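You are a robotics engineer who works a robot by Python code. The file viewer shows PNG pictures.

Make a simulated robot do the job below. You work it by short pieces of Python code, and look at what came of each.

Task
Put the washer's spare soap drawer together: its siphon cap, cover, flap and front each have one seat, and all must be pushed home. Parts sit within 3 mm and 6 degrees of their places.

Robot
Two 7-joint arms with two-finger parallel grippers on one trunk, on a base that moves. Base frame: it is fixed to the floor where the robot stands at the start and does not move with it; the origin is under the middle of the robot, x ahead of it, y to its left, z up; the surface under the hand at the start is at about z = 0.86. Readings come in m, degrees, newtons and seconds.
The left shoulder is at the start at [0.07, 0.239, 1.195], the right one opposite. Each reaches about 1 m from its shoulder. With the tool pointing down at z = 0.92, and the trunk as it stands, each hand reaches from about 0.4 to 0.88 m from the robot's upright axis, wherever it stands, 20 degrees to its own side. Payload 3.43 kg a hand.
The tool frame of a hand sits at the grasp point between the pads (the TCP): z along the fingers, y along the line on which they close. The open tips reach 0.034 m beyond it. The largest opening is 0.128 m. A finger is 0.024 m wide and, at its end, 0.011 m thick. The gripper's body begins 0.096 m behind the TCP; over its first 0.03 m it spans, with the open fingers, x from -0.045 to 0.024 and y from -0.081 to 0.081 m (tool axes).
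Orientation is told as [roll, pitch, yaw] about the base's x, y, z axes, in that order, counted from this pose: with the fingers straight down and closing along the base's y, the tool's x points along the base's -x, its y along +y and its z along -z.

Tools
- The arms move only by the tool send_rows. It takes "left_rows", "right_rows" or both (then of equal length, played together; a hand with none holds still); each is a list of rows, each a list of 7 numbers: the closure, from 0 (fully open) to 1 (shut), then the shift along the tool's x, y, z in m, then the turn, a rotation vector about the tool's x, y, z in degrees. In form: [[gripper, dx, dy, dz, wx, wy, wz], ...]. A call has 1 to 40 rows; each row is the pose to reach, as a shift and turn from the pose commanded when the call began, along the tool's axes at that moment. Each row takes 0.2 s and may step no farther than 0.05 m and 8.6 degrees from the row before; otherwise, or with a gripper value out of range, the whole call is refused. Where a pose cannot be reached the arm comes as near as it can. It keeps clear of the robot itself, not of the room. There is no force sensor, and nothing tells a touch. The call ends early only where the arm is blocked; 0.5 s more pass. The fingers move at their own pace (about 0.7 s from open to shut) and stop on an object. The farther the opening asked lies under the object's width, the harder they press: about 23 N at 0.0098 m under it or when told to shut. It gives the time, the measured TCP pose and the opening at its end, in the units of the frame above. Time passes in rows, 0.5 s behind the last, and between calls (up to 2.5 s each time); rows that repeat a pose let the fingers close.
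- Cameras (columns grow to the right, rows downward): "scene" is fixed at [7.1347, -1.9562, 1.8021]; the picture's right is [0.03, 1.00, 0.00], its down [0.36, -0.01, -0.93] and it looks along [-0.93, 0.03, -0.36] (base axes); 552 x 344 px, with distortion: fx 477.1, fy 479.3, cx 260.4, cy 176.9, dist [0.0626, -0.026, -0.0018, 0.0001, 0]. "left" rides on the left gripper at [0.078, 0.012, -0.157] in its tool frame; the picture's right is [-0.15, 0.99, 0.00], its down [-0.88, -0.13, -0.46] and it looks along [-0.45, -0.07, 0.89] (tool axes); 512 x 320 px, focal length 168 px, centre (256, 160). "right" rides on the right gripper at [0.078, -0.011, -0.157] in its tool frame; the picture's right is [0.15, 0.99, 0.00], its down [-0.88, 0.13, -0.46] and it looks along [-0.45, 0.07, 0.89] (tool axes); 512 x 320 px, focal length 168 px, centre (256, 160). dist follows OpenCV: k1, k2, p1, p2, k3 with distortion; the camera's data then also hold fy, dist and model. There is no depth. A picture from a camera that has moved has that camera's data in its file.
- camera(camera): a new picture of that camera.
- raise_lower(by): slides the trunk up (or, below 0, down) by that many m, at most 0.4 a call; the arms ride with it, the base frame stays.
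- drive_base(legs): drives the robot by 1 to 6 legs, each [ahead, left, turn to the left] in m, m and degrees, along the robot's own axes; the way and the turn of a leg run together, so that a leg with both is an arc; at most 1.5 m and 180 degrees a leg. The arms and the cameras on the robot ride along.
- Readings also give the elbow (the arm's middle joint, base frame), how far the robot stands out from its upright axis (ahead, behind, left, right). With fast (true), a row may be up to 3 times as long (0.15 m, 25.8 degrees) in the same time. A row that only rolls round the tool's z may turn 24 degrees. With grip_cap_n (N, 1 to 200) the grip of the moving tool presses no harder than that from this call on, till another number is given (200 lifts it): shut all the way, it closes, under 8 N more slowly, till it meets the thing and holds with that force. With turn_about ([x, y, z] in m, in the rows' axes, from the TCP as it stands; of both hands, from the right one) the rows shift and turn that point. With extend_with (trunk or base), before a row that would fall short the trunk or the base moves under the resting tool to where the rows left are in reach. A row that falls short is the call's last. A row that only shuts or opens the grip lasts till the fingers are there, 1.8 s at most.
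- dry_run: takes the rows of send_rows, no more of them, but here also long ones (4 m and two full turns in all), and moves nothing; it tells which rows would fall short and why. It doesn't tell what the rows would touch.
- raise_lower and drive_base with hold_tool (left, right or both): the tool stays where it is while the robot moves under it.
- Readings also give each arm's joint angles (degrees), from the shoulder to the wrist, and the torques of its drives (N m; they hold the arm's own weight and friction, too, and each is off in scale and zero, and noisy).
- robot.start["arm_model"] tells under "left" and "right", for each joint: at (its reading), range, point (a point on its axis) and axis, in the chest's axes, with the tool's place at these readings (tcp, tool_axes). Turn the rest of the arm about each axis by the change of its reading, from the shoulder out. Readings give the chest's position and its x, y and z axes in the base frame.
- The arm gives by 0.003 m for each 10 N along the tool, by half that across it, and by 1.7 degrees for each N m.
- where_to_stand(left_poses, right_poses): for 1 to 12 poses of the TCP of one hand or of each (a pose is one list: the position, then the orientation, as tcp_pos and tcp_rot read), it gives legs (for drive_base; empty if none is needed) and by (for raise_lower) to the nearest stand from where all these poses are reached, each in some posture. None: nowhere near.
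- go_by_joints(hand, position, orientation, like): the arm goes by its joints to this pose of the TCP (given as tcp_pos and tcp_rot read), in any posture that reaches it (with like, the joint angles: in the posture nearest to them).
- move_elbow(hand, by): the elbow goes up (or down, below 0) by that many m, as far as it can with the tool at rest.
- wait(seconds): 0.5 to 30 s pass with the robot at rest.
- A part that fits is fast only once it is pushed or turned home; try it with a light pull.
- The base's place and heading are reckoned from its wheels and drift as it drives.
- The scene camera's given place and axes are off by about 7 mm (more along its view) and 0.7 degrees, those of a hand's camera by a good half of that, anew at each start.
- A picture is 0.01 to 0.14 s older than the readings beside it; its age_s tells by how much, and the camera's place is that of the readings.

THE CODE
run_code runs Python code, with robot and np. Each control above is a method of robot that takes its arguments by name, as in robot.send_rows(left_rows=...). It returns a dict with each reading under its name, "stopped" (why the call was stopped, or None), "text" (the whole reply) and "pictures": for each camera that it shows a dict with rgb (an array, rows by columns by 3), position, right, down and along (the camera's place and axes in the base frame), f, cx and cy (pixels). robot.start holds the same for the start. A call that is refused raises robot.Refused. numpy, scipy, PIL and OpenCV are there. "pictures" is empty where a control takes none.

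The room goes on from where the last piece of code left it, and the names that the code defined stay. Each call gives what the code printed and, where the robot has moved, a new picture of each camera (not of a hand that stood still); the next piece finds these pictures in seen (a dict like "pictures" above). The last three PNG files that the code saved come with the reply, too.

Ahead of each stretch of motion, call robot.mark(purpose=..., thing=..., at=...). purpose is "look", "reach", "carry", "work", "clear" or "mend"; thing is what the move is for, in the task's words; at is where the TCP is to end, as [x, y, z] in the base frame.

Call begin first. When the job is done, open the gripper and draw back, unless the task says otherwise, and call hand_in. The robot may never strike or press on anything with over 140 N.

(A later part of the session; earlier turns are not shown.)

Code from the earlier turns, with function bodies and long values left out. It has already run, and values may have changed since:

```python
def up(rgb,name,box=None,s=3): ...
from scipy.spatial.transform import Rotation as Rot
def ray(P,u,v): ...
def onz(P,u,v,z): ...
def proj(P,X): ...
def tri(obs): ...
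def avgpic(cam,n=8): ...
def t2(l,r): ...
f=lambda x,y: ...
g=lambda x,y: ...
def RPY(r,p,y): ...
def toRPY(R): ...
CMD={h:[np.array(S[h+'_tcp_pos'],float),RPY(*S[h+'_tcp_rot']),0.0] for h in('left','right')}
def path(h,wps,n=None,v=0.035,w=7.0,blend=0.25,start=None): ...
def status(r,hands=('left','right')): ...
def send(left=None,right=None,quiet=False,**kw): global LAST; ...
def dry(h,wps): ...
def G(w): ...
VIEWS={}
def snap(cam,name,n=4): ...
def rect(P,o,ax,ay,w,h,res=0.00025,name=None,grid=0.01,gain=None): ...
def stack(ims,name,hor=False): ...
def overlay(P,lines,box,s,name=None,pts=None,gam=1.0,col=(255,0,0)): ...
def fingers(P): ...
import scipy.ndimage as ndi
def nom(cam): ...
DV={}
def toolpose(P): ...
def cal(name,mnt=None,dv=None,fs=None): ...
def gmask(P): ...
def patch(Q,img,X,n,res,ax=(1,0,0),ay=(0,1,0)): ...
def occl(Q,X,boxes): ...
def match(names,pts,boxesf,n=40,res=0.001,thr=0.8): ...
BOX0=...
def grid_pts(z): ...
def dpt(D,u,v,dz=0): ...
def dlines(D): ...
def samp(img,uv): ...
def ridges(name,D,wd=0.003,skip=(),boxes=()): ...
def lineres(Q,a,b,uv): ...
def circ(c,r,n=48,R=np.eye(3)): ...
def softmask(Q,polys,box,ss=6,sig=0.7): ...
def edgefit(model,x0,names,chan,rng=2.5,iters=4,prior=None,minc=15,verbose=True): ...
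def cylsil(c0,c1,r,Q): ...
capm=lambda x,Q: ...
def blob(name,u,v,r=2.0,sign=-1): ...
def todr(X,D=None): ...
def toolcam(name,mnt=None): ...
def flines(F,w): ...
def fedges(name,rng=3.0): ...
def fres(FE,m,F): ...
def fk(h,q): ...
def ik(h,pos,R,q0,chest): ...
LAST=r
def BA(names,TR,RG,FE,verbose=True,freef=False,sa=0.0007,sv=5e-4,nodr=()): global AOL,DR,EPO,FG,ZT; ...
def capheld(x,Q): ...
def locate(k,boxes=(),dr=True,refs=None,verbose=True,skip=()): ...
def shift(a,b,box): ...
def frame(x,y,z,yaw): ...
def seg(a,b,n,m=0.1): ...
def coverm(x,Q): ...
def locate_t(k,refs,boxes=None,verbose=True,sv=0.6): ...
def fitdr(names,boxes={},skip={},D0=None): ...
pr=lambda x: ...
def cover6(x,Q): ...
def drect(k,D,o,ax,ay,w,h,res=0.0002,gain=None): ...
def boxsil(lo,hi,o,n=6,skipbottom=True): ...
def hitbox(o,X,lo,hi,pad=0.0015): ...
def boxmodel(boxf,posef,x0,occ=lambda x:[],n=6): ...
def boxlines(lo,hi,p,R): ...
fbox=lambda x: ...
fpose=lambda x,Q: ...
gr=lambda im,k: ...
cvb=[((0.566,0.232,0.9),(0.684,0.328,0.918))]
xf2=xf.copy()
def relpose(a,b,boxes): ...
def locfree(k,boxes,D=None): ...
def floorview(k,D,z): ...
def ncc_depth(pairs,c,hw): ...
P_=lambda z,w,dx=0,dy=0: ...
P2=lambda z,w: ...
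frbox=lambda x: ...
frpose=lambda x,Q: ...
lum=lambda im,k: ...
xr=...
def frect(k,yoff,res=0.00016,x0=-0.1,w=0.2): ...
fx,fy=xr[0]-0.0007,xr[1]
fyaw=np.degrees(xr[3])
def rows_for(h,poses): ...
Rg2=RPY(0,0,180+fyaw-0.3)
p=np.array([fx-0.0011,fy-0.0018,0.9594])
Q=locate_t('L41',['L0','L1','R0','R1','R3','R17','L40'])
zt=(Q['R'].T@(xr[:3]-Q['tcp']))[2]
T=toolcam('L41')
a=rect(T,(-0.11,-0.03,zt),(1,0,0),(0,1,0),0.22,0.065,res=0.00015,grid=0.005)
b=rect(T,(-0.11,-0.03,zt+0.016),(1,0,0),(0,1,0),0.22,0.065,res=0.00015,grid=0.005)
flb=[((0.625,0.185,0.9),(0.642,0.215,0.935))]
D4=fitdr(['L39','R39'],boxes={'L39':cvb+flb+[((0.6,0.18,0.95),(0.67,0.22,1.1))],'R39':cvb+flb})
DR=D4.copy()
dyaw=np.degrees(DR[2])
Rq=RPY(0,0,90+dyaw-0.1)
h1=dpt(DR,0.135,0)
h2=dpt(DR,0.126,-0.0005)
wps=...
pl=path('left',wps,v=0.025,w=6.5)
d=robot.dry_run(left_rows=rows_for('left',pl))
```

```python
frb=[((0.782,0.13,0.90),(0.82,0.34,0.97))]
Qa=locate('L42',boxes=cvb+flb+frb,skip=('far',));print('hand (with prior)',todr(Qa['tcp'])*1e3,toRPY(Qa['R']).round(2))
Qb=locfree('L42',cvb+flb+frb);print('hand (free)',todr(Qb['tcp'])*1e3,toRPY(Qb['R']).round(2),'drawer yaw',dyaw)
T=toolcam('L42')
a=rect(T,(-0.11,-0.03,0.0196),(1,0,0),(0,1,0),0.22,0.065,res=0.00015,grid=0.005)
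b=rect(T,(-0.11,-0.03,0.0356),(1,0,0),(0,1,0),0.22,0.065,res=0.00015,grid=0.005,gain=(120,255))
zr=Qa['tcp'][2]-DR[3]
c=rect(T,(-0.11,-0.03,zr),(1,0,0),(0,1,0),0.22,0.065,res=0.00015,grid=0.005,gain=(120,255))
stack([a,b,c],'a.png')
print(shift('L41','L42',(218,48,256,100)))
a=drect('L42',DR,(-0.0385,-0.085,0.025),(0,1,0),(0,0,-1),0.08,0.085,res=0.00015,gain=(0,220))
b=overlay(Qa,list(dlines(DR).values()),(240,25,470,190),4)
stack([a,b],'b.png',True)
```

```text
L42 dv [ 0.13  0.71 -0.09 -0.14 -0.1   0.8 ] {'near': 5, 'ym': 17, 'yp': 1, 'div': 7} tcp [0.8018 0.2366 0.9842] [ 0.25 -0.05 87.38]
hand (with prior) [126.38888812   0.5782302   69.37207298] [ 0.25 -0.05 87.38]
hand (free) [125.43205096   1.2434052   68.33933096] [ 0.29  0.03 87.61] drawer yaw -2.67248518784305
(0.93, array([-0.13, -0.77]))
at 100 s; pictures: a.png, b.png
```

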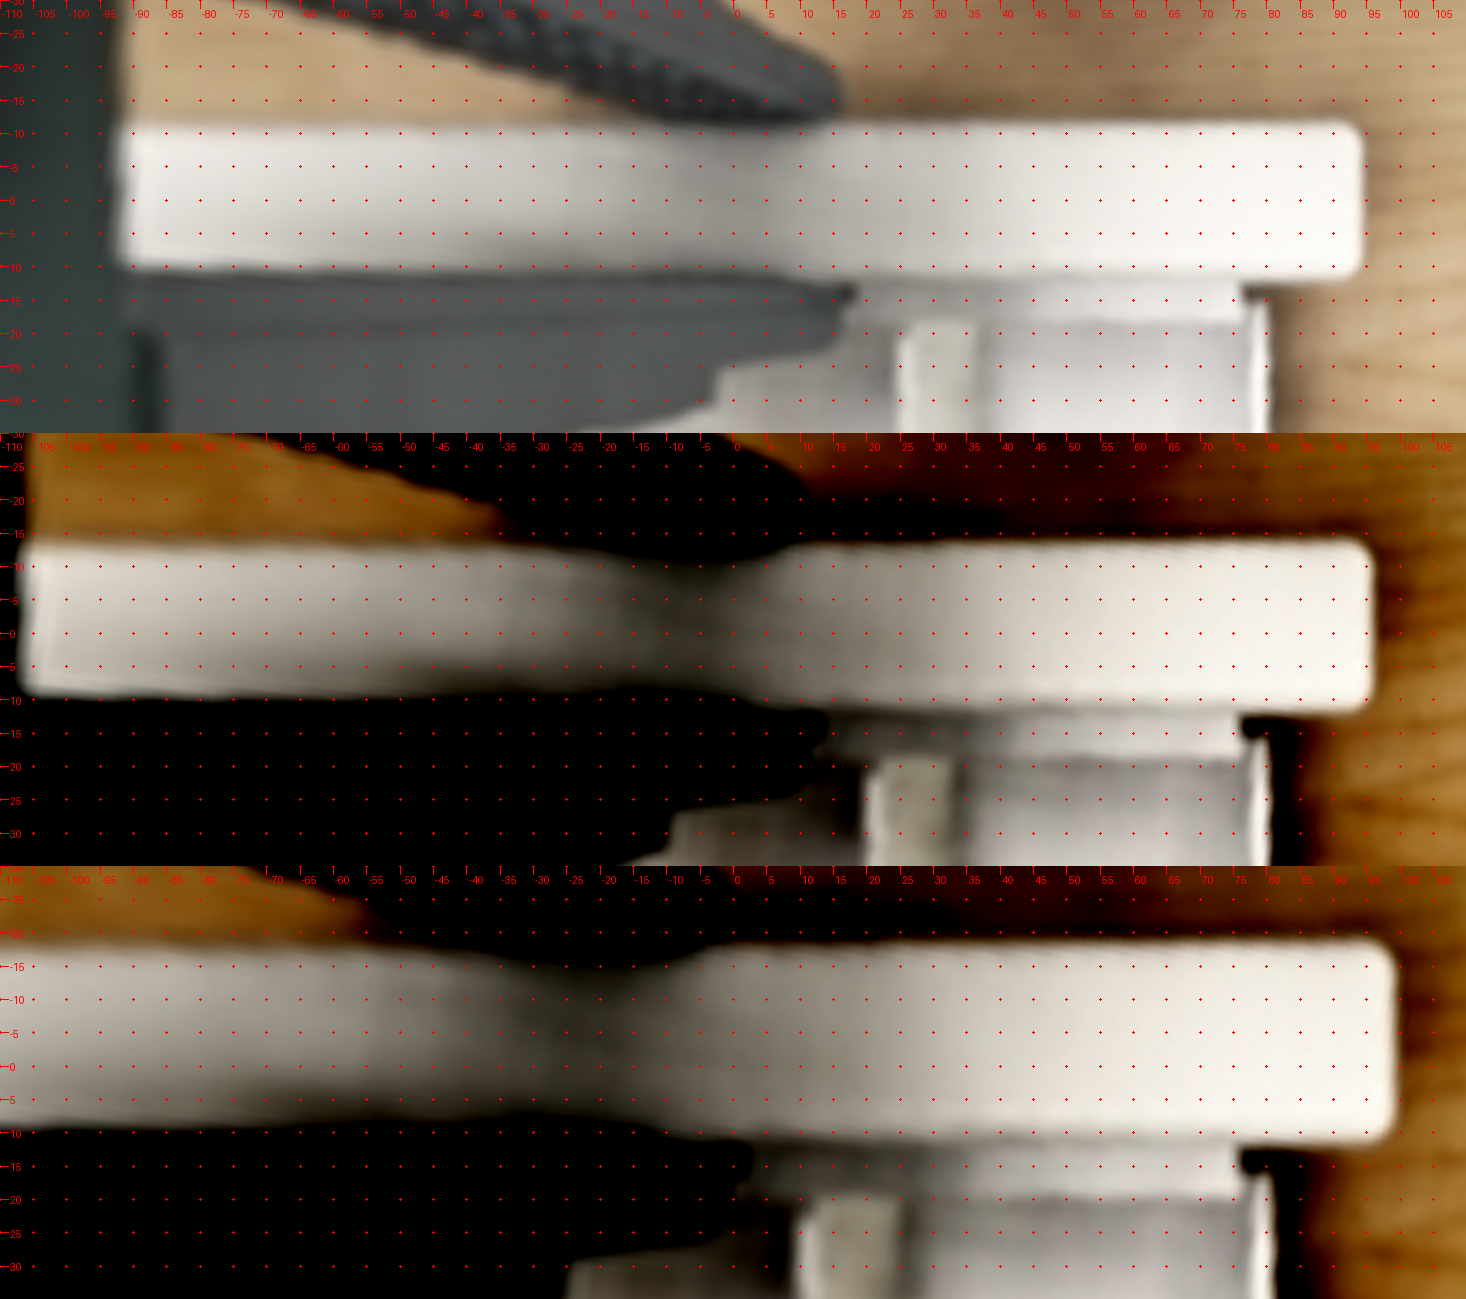

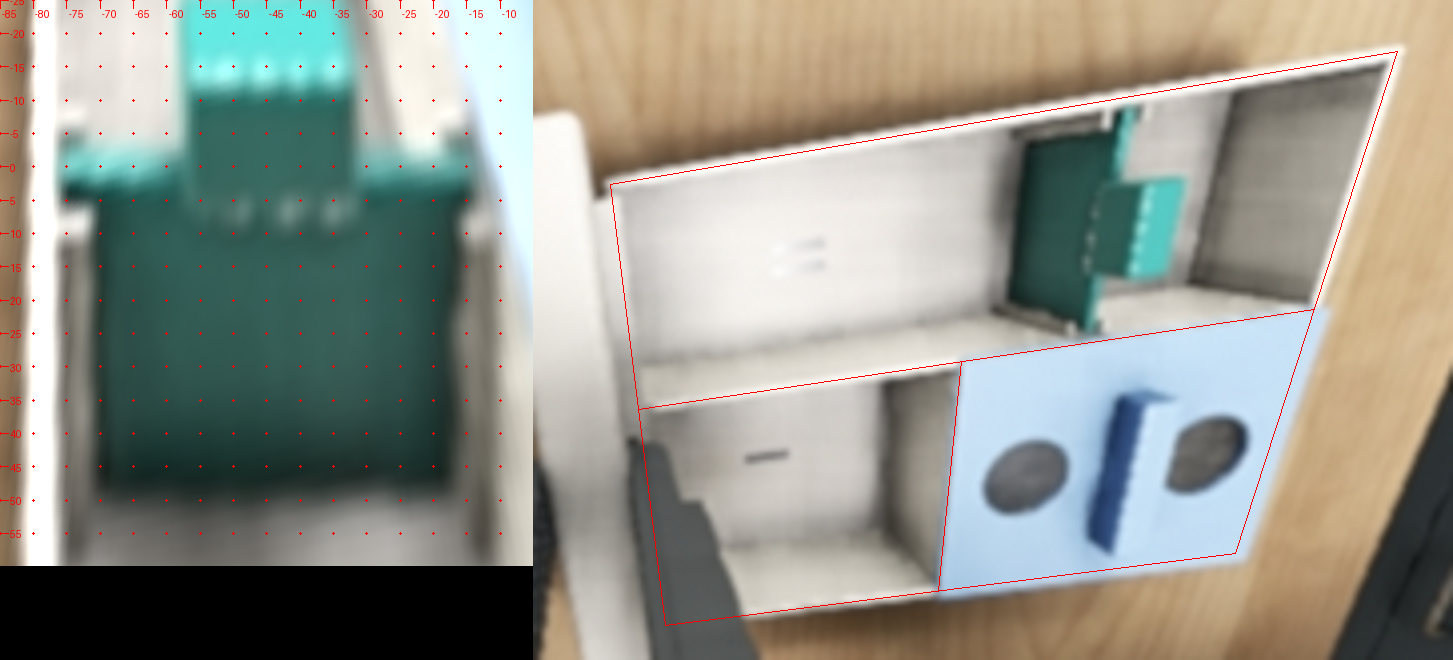

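```python
p0=CMD['left'][0].copy();qx,qy=p0[0]-0.0039,p0[1]-0.0006
Rq2=RPY(-0.1,0,90+dyaw-0.35)
robot.mark(purpose='work',thing='front',at=[qx,qy,0.9544])
r=send(left=[(np.array([p0[0]+(qx-p0[0])*s,p0[1]+(qy-p0[1])*s,0.985-0.003*s]),Rq2,1) for s in(0.35,0.75,1)])
L43=snap('left','L43')
Qa=locate('L43',boxes=cvb+flb+frb,skip=('far',));print('hand (with prior)',todr(Qa['tcp'])*1e3,toRPY(Qa['R']).round(2))
Qb=locfree('L43',cvb+flb+frb);print('hand (free)',todr(Qb['tcp'])*1e3,toRPY(Qb['R']).round(2))
T=toolcam('L43');zr=Qa['tcp'][2]-DR[3]
a=rect(T,(0.06,0.0,zr),(1,0,0),(0,1,0),0.04,0.035,res=0.00006,grid=0.005,gain=(100,255))
b=rect(T,(0.0,0.0,zr),(1,0,0),(0,1,0),0.04,0.035,res=0.00006,grid=0.005,gain=(100,255))
stack([b,a],'a.png',True)
```

```text
left pos [0.798  0.2348 0.9816] rot [-0.2, -0.1, 86.8] w 0.0234 err mm [ 0.6 -0.1 -0.4] deg [ 0.09 -0.11 -0.18]
   q [89.5, 23.4, -85.8, 70.0, -92.2, 93.4, -46.6] tau [42.9, 2.55, 9.58, -3.04, -0.31, 0.14, 0.22]
t 101.2 stopped None base [0.0619, 0.0788, 0.2] chest [0.0669, 0.0758, 1.2015]
L43 dv [-0.14  1.02  0.17 -0.16 -0.03  0.73] {'near': 5, 'ym': 17, 'yp': 1, 'div': 5} tcp [0.7982 0.2358 0.9812] [-0.18 -0.15 86.93]
hand (with prior) [122.88316226  -0.31965315  66.36994209] [-0.18 -0.15 86.93]
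hand (free) [122.0643525    0.43576445  65.27117665] [-0.11  0.01 87.17]
at 101 s; pictures: scene, left, a.png
```

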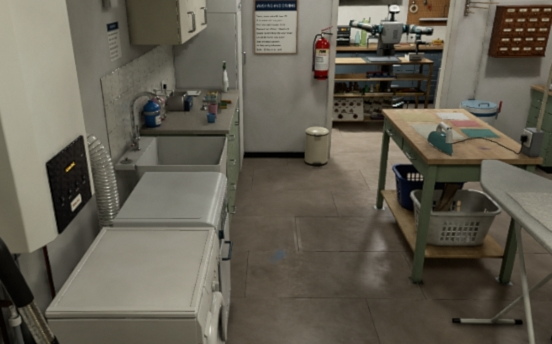

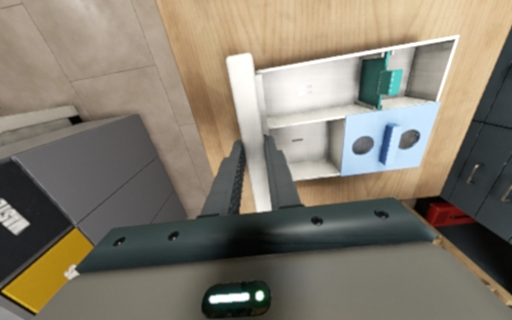

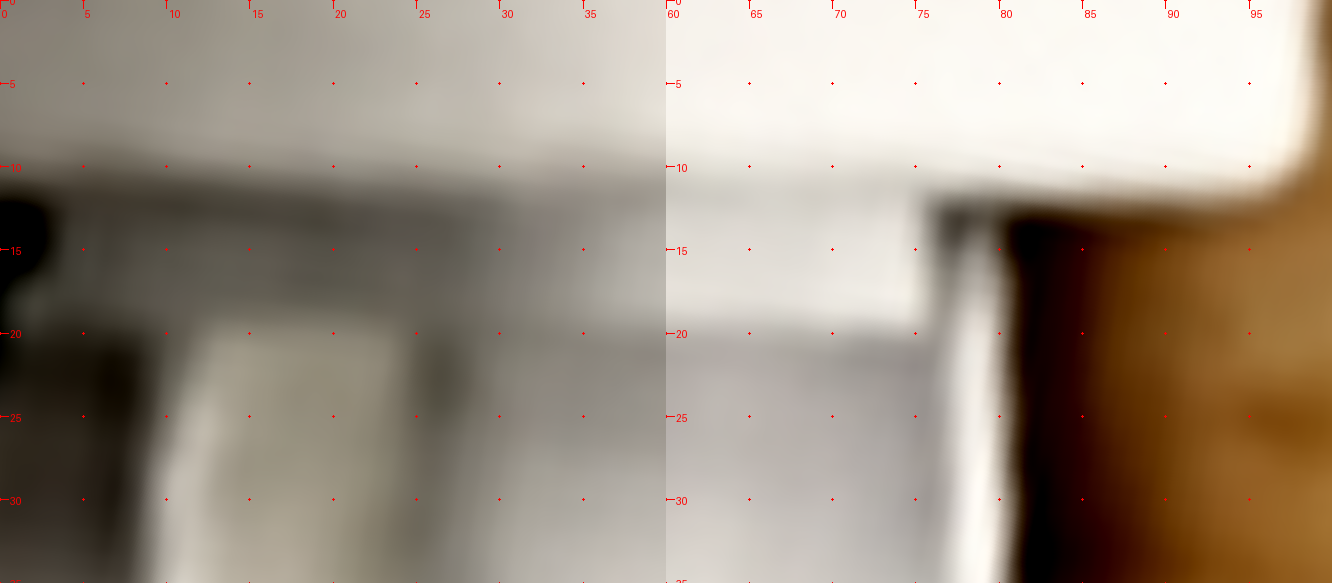

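```python
qx-=0.0002;Rq3=RPY(-0.05,0,90+dyaw-0.25)
PL=lambda z,w:(np.array([qx,qy,z]),Rq3,G(w))
r=send(left=[PL(z,0) for z in(0.980,0.9775,0.975,0.972,0.969)])
L44=snap('left','L44',3)
Qb=locfree('L44',cvb+flb+frb);print('hand (free)',todr(Qb['tcp'])*1e3,toRPY(Qb['R']).round(2),shift('L43','L44',(218,48,256,100)))
up(L44['rgb'],'l.png',(200,35,350,200),6)
```

```text
left pos [0.7966 0.2359 0.9705] rot [-0.1, -0.3, 87.3] w 0.0234 err mm [-0.6  1.   1.5] deg [ 0.3  -0.06  0.22]
   q [88.6, 23.5, -86.0, 70.3, -92.7, 92.7, -46.1] tau [42.4, 2.8, 9.5, -3.26, -0.06, 0.31, 0.23]
t 102.5 stopped None base [0.0619, 0.0788, 0.2] chest [0.0671, 0.0758, 1.2015]
hand (free) [119.88269778   0.91932475  54.25584091] [-0.46 -0.06 87.58] (0.99, array([-0.07, -0.04]))
at 103 s; pictures: scene, left, l.png
```

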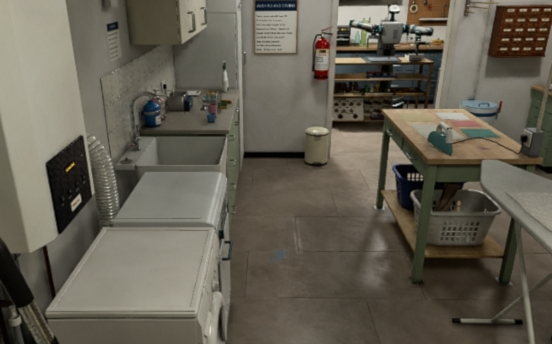

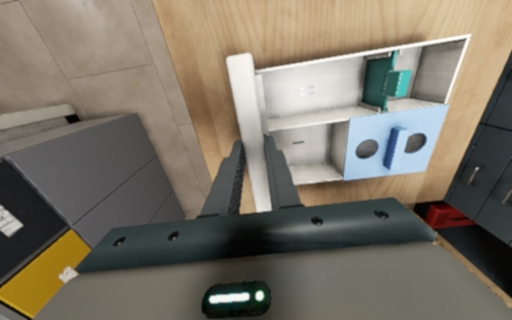

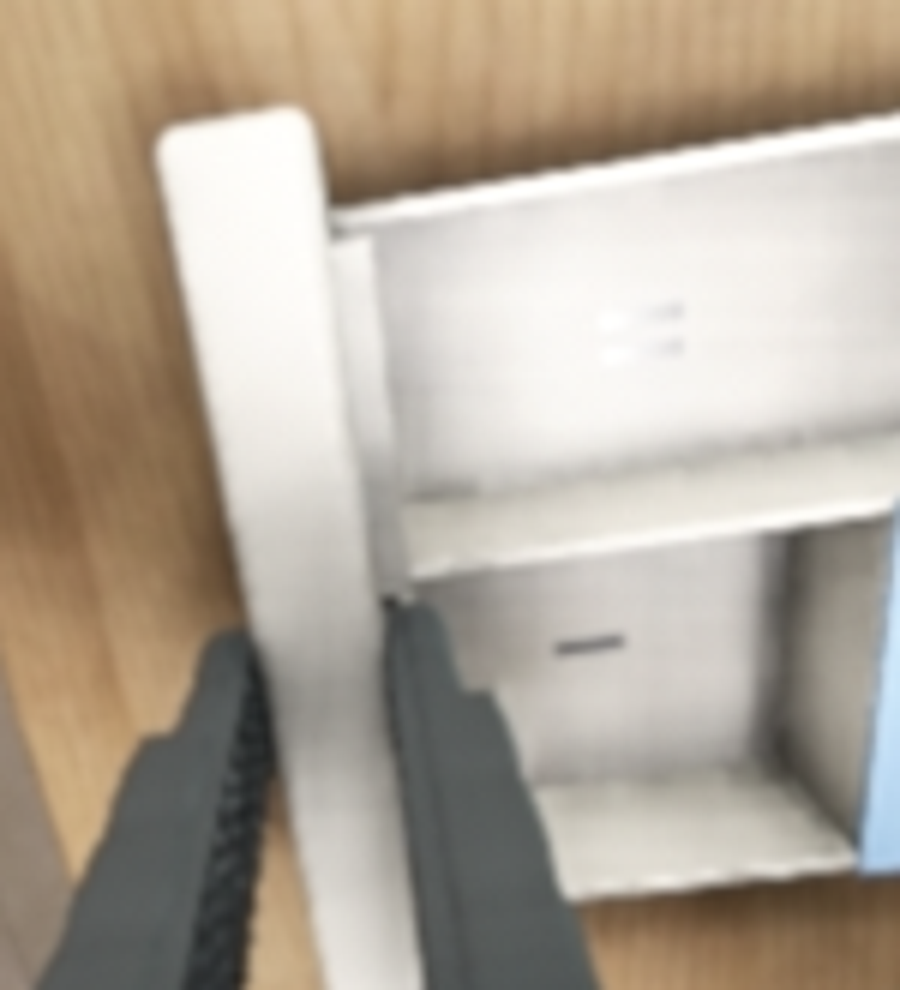

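```python
r=send(left=[PL(z,0) for z in(0.965,0.960,0.955,0.951,0.947,0.943,0.941,0.941)])
L45=snap('left','L45',3)
Qb=locfree('L45',cvb+flb+frb);print('hand (free)',todr(Qb['tcp'])*1e3,toRPY(Qb['R']).round(2),shift('L43','L45',(218,48,256,100)),toolpose(L45)[0])
up(L45['rgb'],'l.png',(200,35,350,200),6)
```

```text
left pos [0.7983 0.2355 0.9566] rot [-0.3, -0.3, 87.4] w 0.0234 err mm [ 1.1  0.6 15.6] deg [ 0.29 -0.26  0.32]
   q [87.4, 23.1, -86.4, 69.1, -93.5, 91.4, -46.7] tau [17.57, 0.91, -1.8, -3.29, -0.32, -0.64, 0.17]
t 104.2 stopped None base [0.0619, 0.0788, 0.2] chest [0.0616, 0.0756, 1.2017]
hand (free) [120.4579745    0.06334822  41.39846734] [-0.77  0.08 87.63] (0.98, array([ 0.09, -0.01])) [0.79823891 0.23523394 0.95654855]
at 104 s; pictures: scene, left, l.png
```

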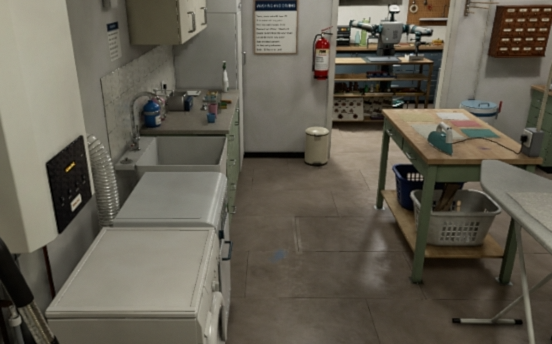

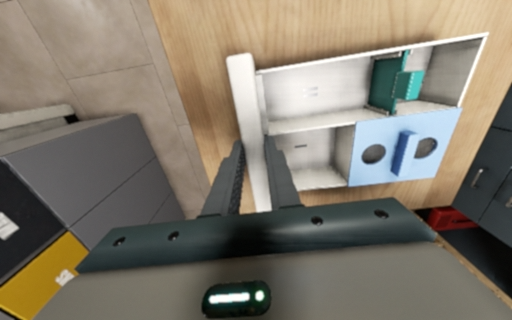

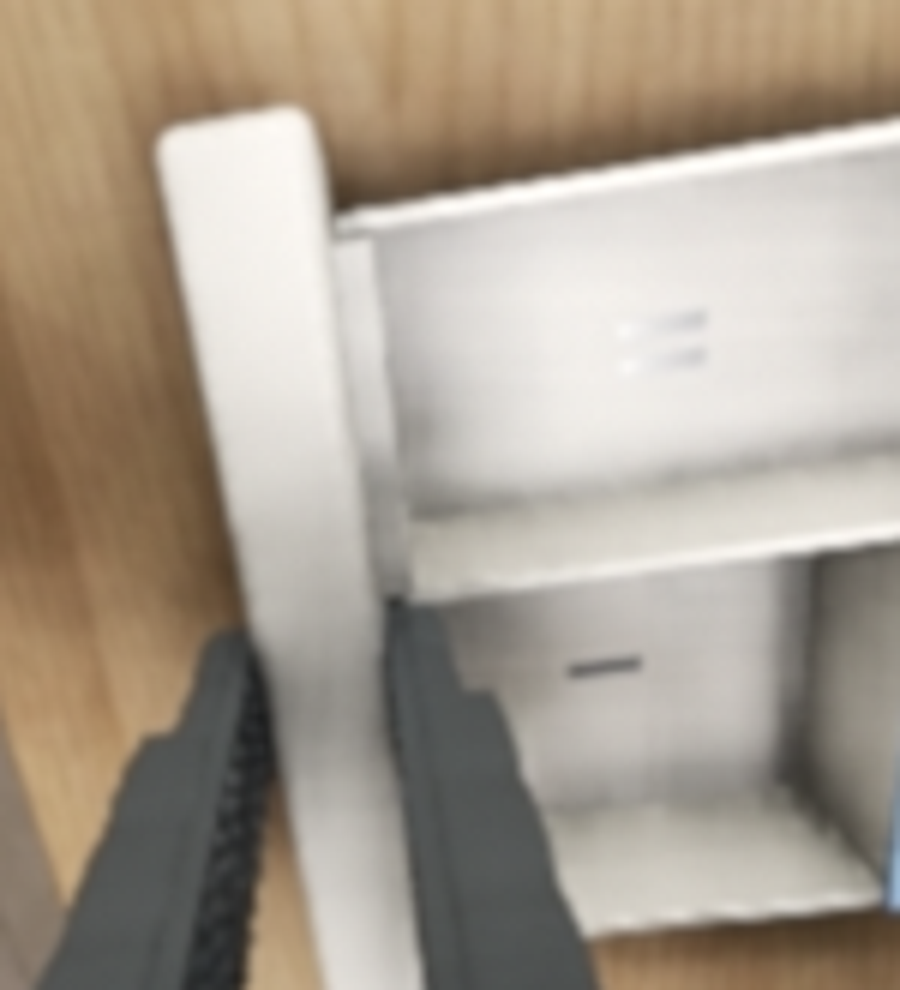

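```python
r=send(left=[PL(z,0) for z in(0.949,0.9555,0.9595)])
L46=snap('left','L46',3)
Qb=locfree('L46',cvb+flb+frb);print('hand (free)',todr(Qb['tcp'])*1e3,toRPY(Qb['R']).round(2),toolpose(L46)[0])
for nm,box in[('front end',(218,48,256,100)),('divider near front',(272,115,300,145)),('I label',(288,138,314,156)),('hole',(358,138,390,168)),('near corner',(470,26,495,50)),('wood',(270,5,400,40))]:
    try: print(nm,shift('L45','L46',box))
    except Exception as e: print(nm,'no match')
```

```text
left pos [0.7983 0.2348 0.9592] rot [-0.5, -0.2, 87.5] w 0.0234 err mm [ 1.1 -0.1 -0.3] deg [ 0.18 -0.46  0.42]
   q [87.7, 23.7, -86.3, 70.6, -93.5, 91.5, -45.8] tau [45.99, 2.54, 10.63, -3.15, -0.11, 0.4, 0.18]
t 105.4 stopped None base [0.062, 0.0787, 0.2] chest [0.0665, 0.0757, 1.2017]
hand (free) [120.6518497    0.15132696  41.11904154] [-0.45  0.12 87.66] [0.7985222  0.2347719  0.95824394]
front end (0.99, array([-0.04, -0.08]))
divider near front (0.99, array([-0.45, -0.05]))
I label (1.0, array([-0.37,  0.  ]))
hole (0.99, array([-0.37, -0.25]))
near corner (0.99, array([-1.29,  0.27]))
wood (0.99, array([ 0.38, -0.31]))
at 105 s; pictures: scene
```

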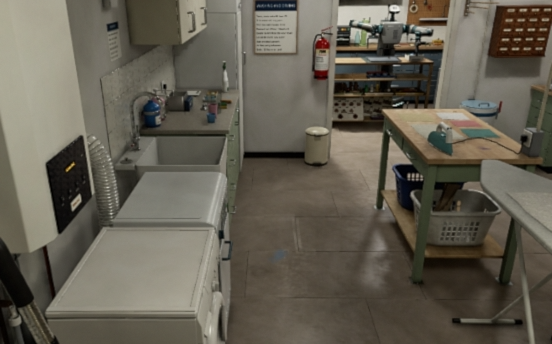

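```python
r=send(left=[PL(z,0) for z in(0.956,0.950,0.944,0.939,0.935,0.935)])
L47=snap('left','L47',3)
Qb=locfree('L47',cvb+flb+frb);print('hand (free)',todr(Qb['tcp'])*1e3,toRPY(Qb['R']).round(2),toolpose(L47)[0])
for nm,box in[('front end',(218,48,256,100)),('divider near front',(272,115,300,145)),('I label',(288,138,314,156)),('hole',(358,138,390,168)),('near corner',(470,26,495,50)),('wood',(270,5,400,40))]:
    try: print(nm,shift('L45','L47',box))
    except Exception as e: print(nm,'no match')
```

```text
left pos [0.7973 0.236  0.9539] rot [-0.2, -0.2, 87.4] w 0.0233 err mm [ 0.1  1.1 18.9] deg [ 0.19 -0.16  0.32]
   q [87.1, 23.0, -86.4, 68.8, -93.6, 91.3, -47.0] tau [14.21, 0.06, -2.75, -3.37, -0.28, -0.94, 0.2]
t 106.7 stopped None base [0.0619, 0.0788, 0.2] chest [0.0615, 0.0749, 1.2032]
hand (free) [120.25885655  -0.2054363   38.57611957] [-0.76  0.08 87.68] [0.79793807 0.23556732 0.953351  ]
front end (0.99, array([-0.28, -0.01]))
divider near front (0.97, array([0.25, 0.92]))
I label (0.99, array([0.35, 0.95]))
hole (0.99, array([1.33, 1.28]))
near corner (1.0, array([3.04, 0.02]))
wood (0.94, array([ 0.95, -0.59]))
at 107 s; pictures: scene, left
```

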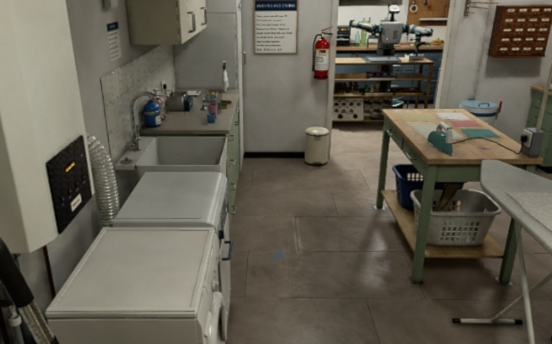

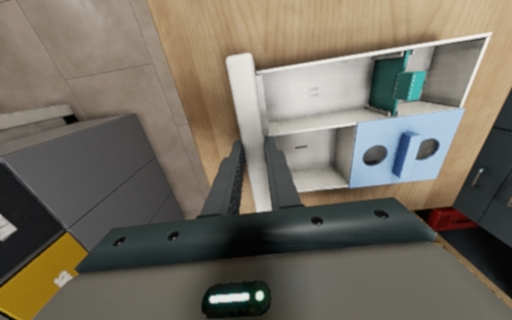

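```python
def prof(k,z,x0,x1,ys):
    T=toolcam(k);g=T['rgbf'][...,2]
    X=np.stack(np.broadcast_arrays(np.linspace(x0,x1,30)[:,None],ys[None,:],z),-1)
    return samp(g,proj(T,X)).mean(0)
def edge(p,s,sign):
    g=ndi.gaussian_filter1d(p,4,order=1)*sign;return s[g.argmax()]
ys=np.arange(-0.02,0.02,0.00005)
for k in('L42','L43','L44','L45','L46','L47'):
    T=toolcam(k);g=T['rgbf'][...,2]
    p=prof(k,0.0196,0.083,0.089,ys);e1=edge(p,ys,1);e2=edge(p,ys,-1)
    p=prof(k,0.0196,0.03,0.07,ys[:300]);e3=edge(p,ys[:300],1)
    p=prof(k,0.0196,-0.085,-0.055,ys[:300]);e4=edge(p,ys[:300],1)
    xs=np.arange(0.088,0.1,0.00005);X=np.stack(np.broadcast_arrays(xs[None,:],np.linspace(-.006,.006,20)[:,None],0.0196),-1);e5=edge(samp(g,proj(T,X)).mean(0),xs,-1)
    print(k,np.round(np.array([e1,e2,e2-e1,e3,e4,e5])*1e3,2))
stack([overlay(cal(k),[],(240,112,290,152),12,gam=1.0) for k in('L45','L47')],'a.png',True)
```

```text
L42 [-11.55  12.2   23.75 -11.5  -10.7   94.4 ]
L43 [-11.55  12.3   23.85 -11.55 -10.75  94.45]
L44 [-11.6   12.35  23.95 -11.6  -10.8   94.45]
L45 [-11.6   12.75  24.35 -11.6  -11.05  94.45]
L46 [-11.5   12.7   24.2  -11.6  -11.    94.45]
L47 [-12.    12.8   24.8  -11.95 -11.3   94.55]
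at 107 s; pictures: a.png
```

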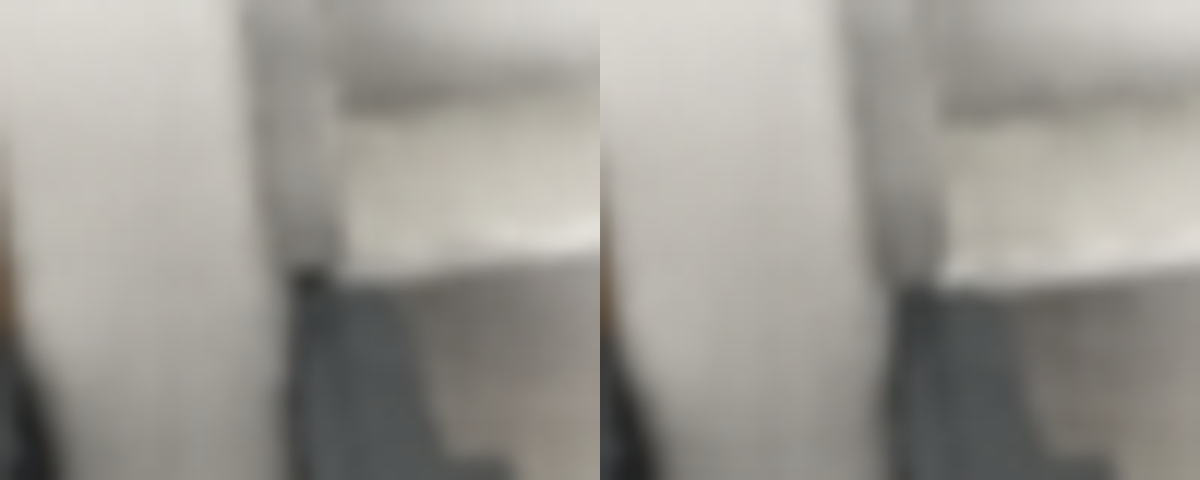

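```python
robot.mark(purpose='clear',thing='front',at=[0.74,0.27,1.07])
st=PL(0.953,0.05)
rows=[PL(0.944,0),PL(0.953,0),PL(0.953,0),PL(0.953,0.05),PL(0.953,0.05),PL(0.953,0.05)]
r=send(left=rows+path('left',[((qx,qy,1.0),Rq3,G(0.07)),((0.74,0.27,1.07),Rq3,0)],start=list(st),n=8))
L48=snap('left','L48')
Q=locate_t('L48',['L0','L1','L3','R4','R34'],boxes=BOX0+[((0.78,0.13,0.86),(0.82,0.34,0.945))])
D5=fitdr(['L48'],boxes={'L48':cvb+flb+[((0.778,0.13,0.90),(0.82,0.34,0.945))]},skip={'L48':('far',)})
up(L48['rgb'],'l.png',(150,15,390,175),6)
```

```text
left pos [0.7407 0.2709 1.0706] rot [0.2, -0.1, 87.3] w 0.128 err mm [0.7 0.9 0.6] deg [0.11 0.24 0.22]
   q [95.5, 31.6, -82.3, 83.6, -86.5, 101.0, -40.1] tau [39.69, 1.69, 9.79, -3.37, -0.23, 0.29, 0.26]
t 110.2 stopped None base [0.0619, 0.0788, 0.2] chest [0.0665, 0.0764, 1.2019]
L48 n 25 dv [ 0.48  1.06 -0.17  0.32 -0.97  0.73] tcp [0.7421 0.2715 1.07  ] [ 0.17 -0.03 87.34]
['L48'] drawer [675.09 242.82] -2.79 rms 0.42 27
at 110 s; pictures: scene, left, l.png
```

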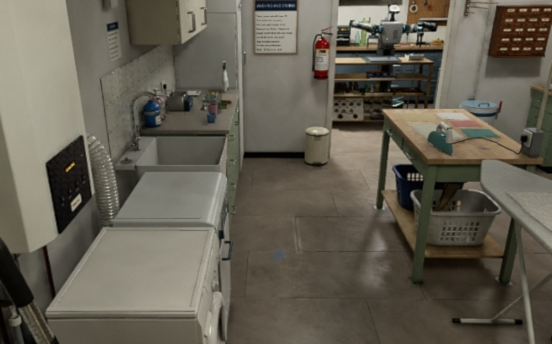

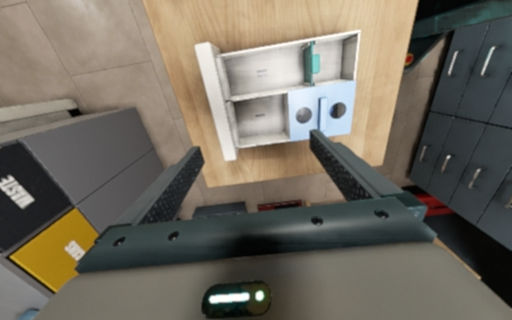

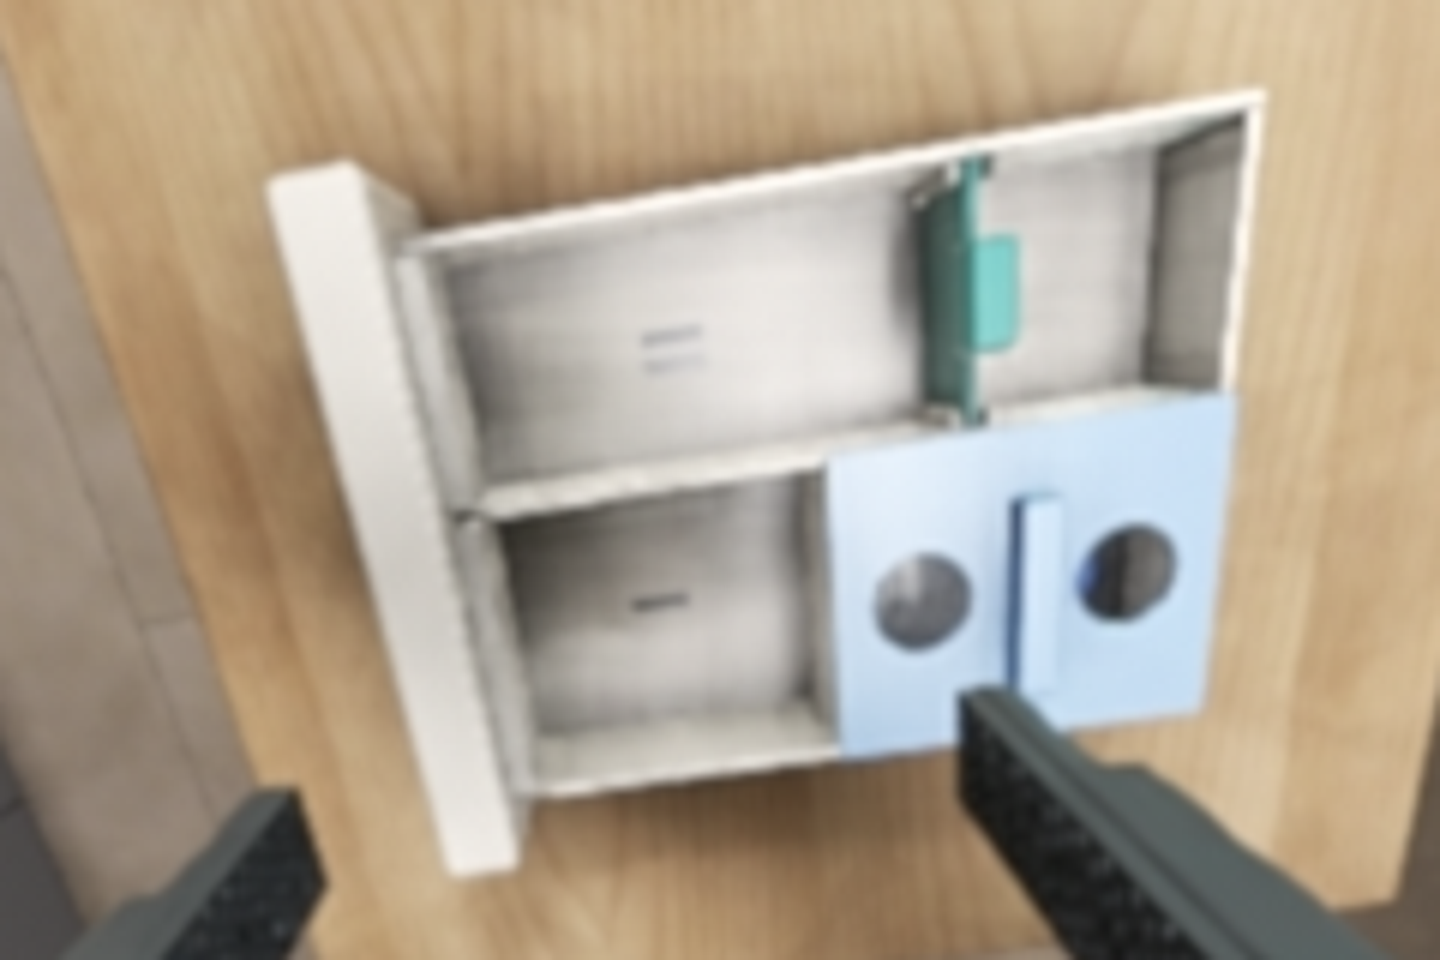

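```python
DR=D5.copy();VIEWS['L48']['usemask']=True
c0=dpt(DR,0.1225,0,0.0215)
x0=np.array([c0[0],c0[1],c0[2],DR[2]-np.pi/2,xr[4],0.0115,0.075])
xe=edgefit(boxmodel(frbox,frpose,x0,n=10,occ=lambda x:[((-0.082,-0.25,-0.08),(0.082,-0.012,-0.014))]),x0,['L48'],lambda im,k:im[...,2],rng=2.5,minc=10,prior=lambda x:np.r_[(x[4]-xr[4])/0.0002,(x[5]-0.0115)/0.0002,(x[6]-0.075)/0.0002,(x[2]-x0[2])/0.003])
print('front top centre in drawer',(todr(xe[:3])*1e3).round(1),'yaw off',round(np.degrees(xe[3]-DR[2])+90,2))
seat=dpt(DR,(DR[7]-DR[4])/2,(DR[6]+DR[5])/2)
x0=np.r_[seat+[0,0,0.0025],DR[2]-np.pi/2,0,0]
x=edgefit(cover6,x0,['L48'],lambda im,k:im[...,2]-0.6*im[...,0],minc=6,rng=2,prior=lambda x:np.r_[x[4:]/0.005,(x[2]-x0[2])/0.002])
print('cover off seat',((x[:3]-seat)*1e3).round(1),round(np.degrees(x[3]-DR[2])+90,2))
Q=cal('L48');ftop=dpt(DR,-0.04,-0.0446,0.018);Rfl=Rot.from_euler('z',DR[2]+np.pi/2).as_matrix()
ls=sum([boxlines(*b,ftop,Rfl) for b in fbox(xf2)],[])
stack([overlay(Q,ls,(290,30,335,95),12),overlay(Q,boxlines(*frbox(xe)[0],*frpose(xe,Q)),(185,35,255,165),6)],'a.png',True)
up(robot.camera(camera='right')['pictures']['right']['rgb'],'b.png',(0,0,330,230),3)
```

```text
[('L48', 45, -0.11, 0.43)]
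front top centre in drawer [123.1  -0.3  22.4] yaw off -0.04
[('L48', 57, 0.04, 0.25)]
cover off seat [ 0.3 -0.5  4.5] -0.1
at 110 s; pictures: a.png, b.png
```

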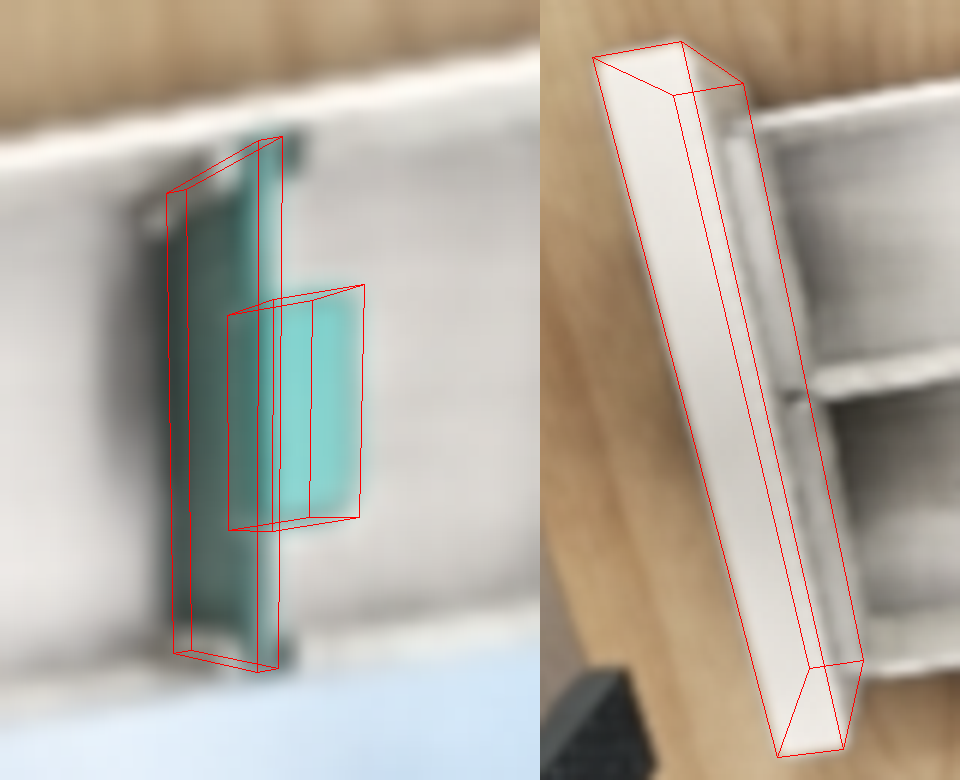

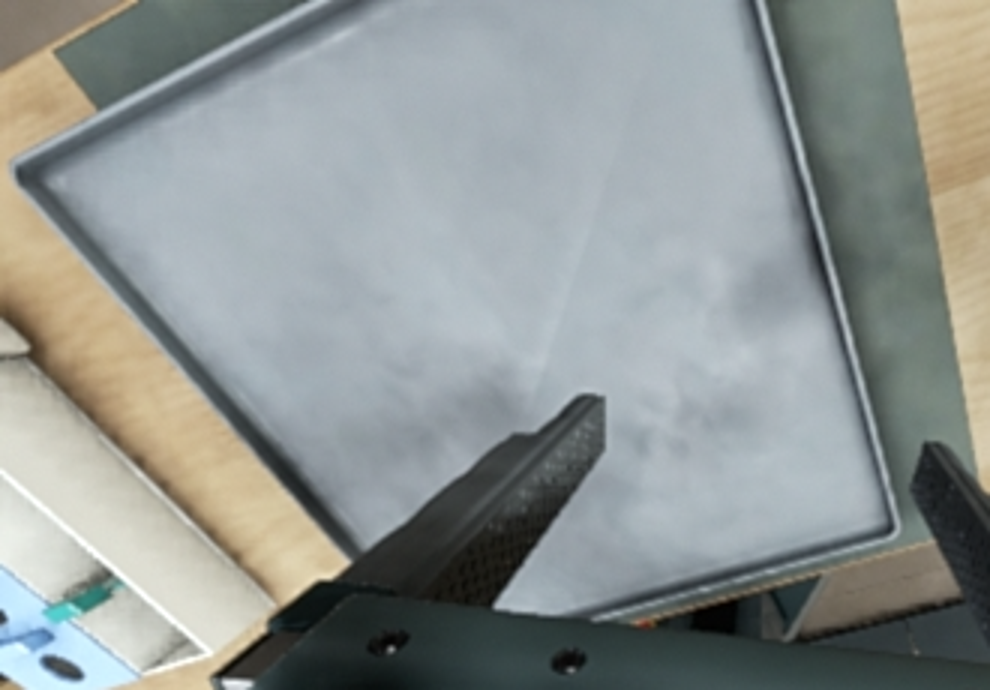

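```python
for k,D,bx in[('L39',D4,cvb+flb+[((0.6,0.18,0.95),(0.67,0.22,1.1))]),('L47',D5,cvb+flb+frb)]:
    Qf=locfree(k,bx,D);p_,R_=toolpose(VIEWS[k]);DV[k]=np.r_[Qf['tcp']-p_,Rot.from_matrix(Qf['R']@R_.T).as_rotvec()]
    s_=dpt(D,(D[7]-D[4])/2,(D[6]+D[5])/2);x0=np.r_[s_+[0,0,0.0025],D[2]-np.pi/2,0,0]
    x=edgefit(cover6,x0,[k],lambda im,k:im[...,2]-0.6*im[...,0],minc=6,rng=2,prior=lambda x:np.r_[x[4:]/0.01,(x[:2]-x0[:2])/0.0002])
    print(k,'cover top over rim',((x[:3]-s_)*1e3).round(1),np.degrees(x[4:]).round(2))
print(LAST['left_grip_width'],LAST['right_grip_width'],LAST['left_tcp_pos'],LAST['right_tcp_pos'])
```

```text
[('L39', 63, 0.09, 0.29)]
L39 cover top over rim [-1.2 -0.2  3.8] [0.29 0.34]
[('L47', 61, 0.06, 0.39)]
L47 cover top over rim [-1.6 -0.7  2.5] [ 0.56 -0.13]
0.128 0.1267 [0.7407, 0.2709, 1.0706] [0.6011, -0.2888, 1.03]
at 110 s; pictures: none, as the robot has not moved
```

Request:
hand_in()

```text
Handed in.
```

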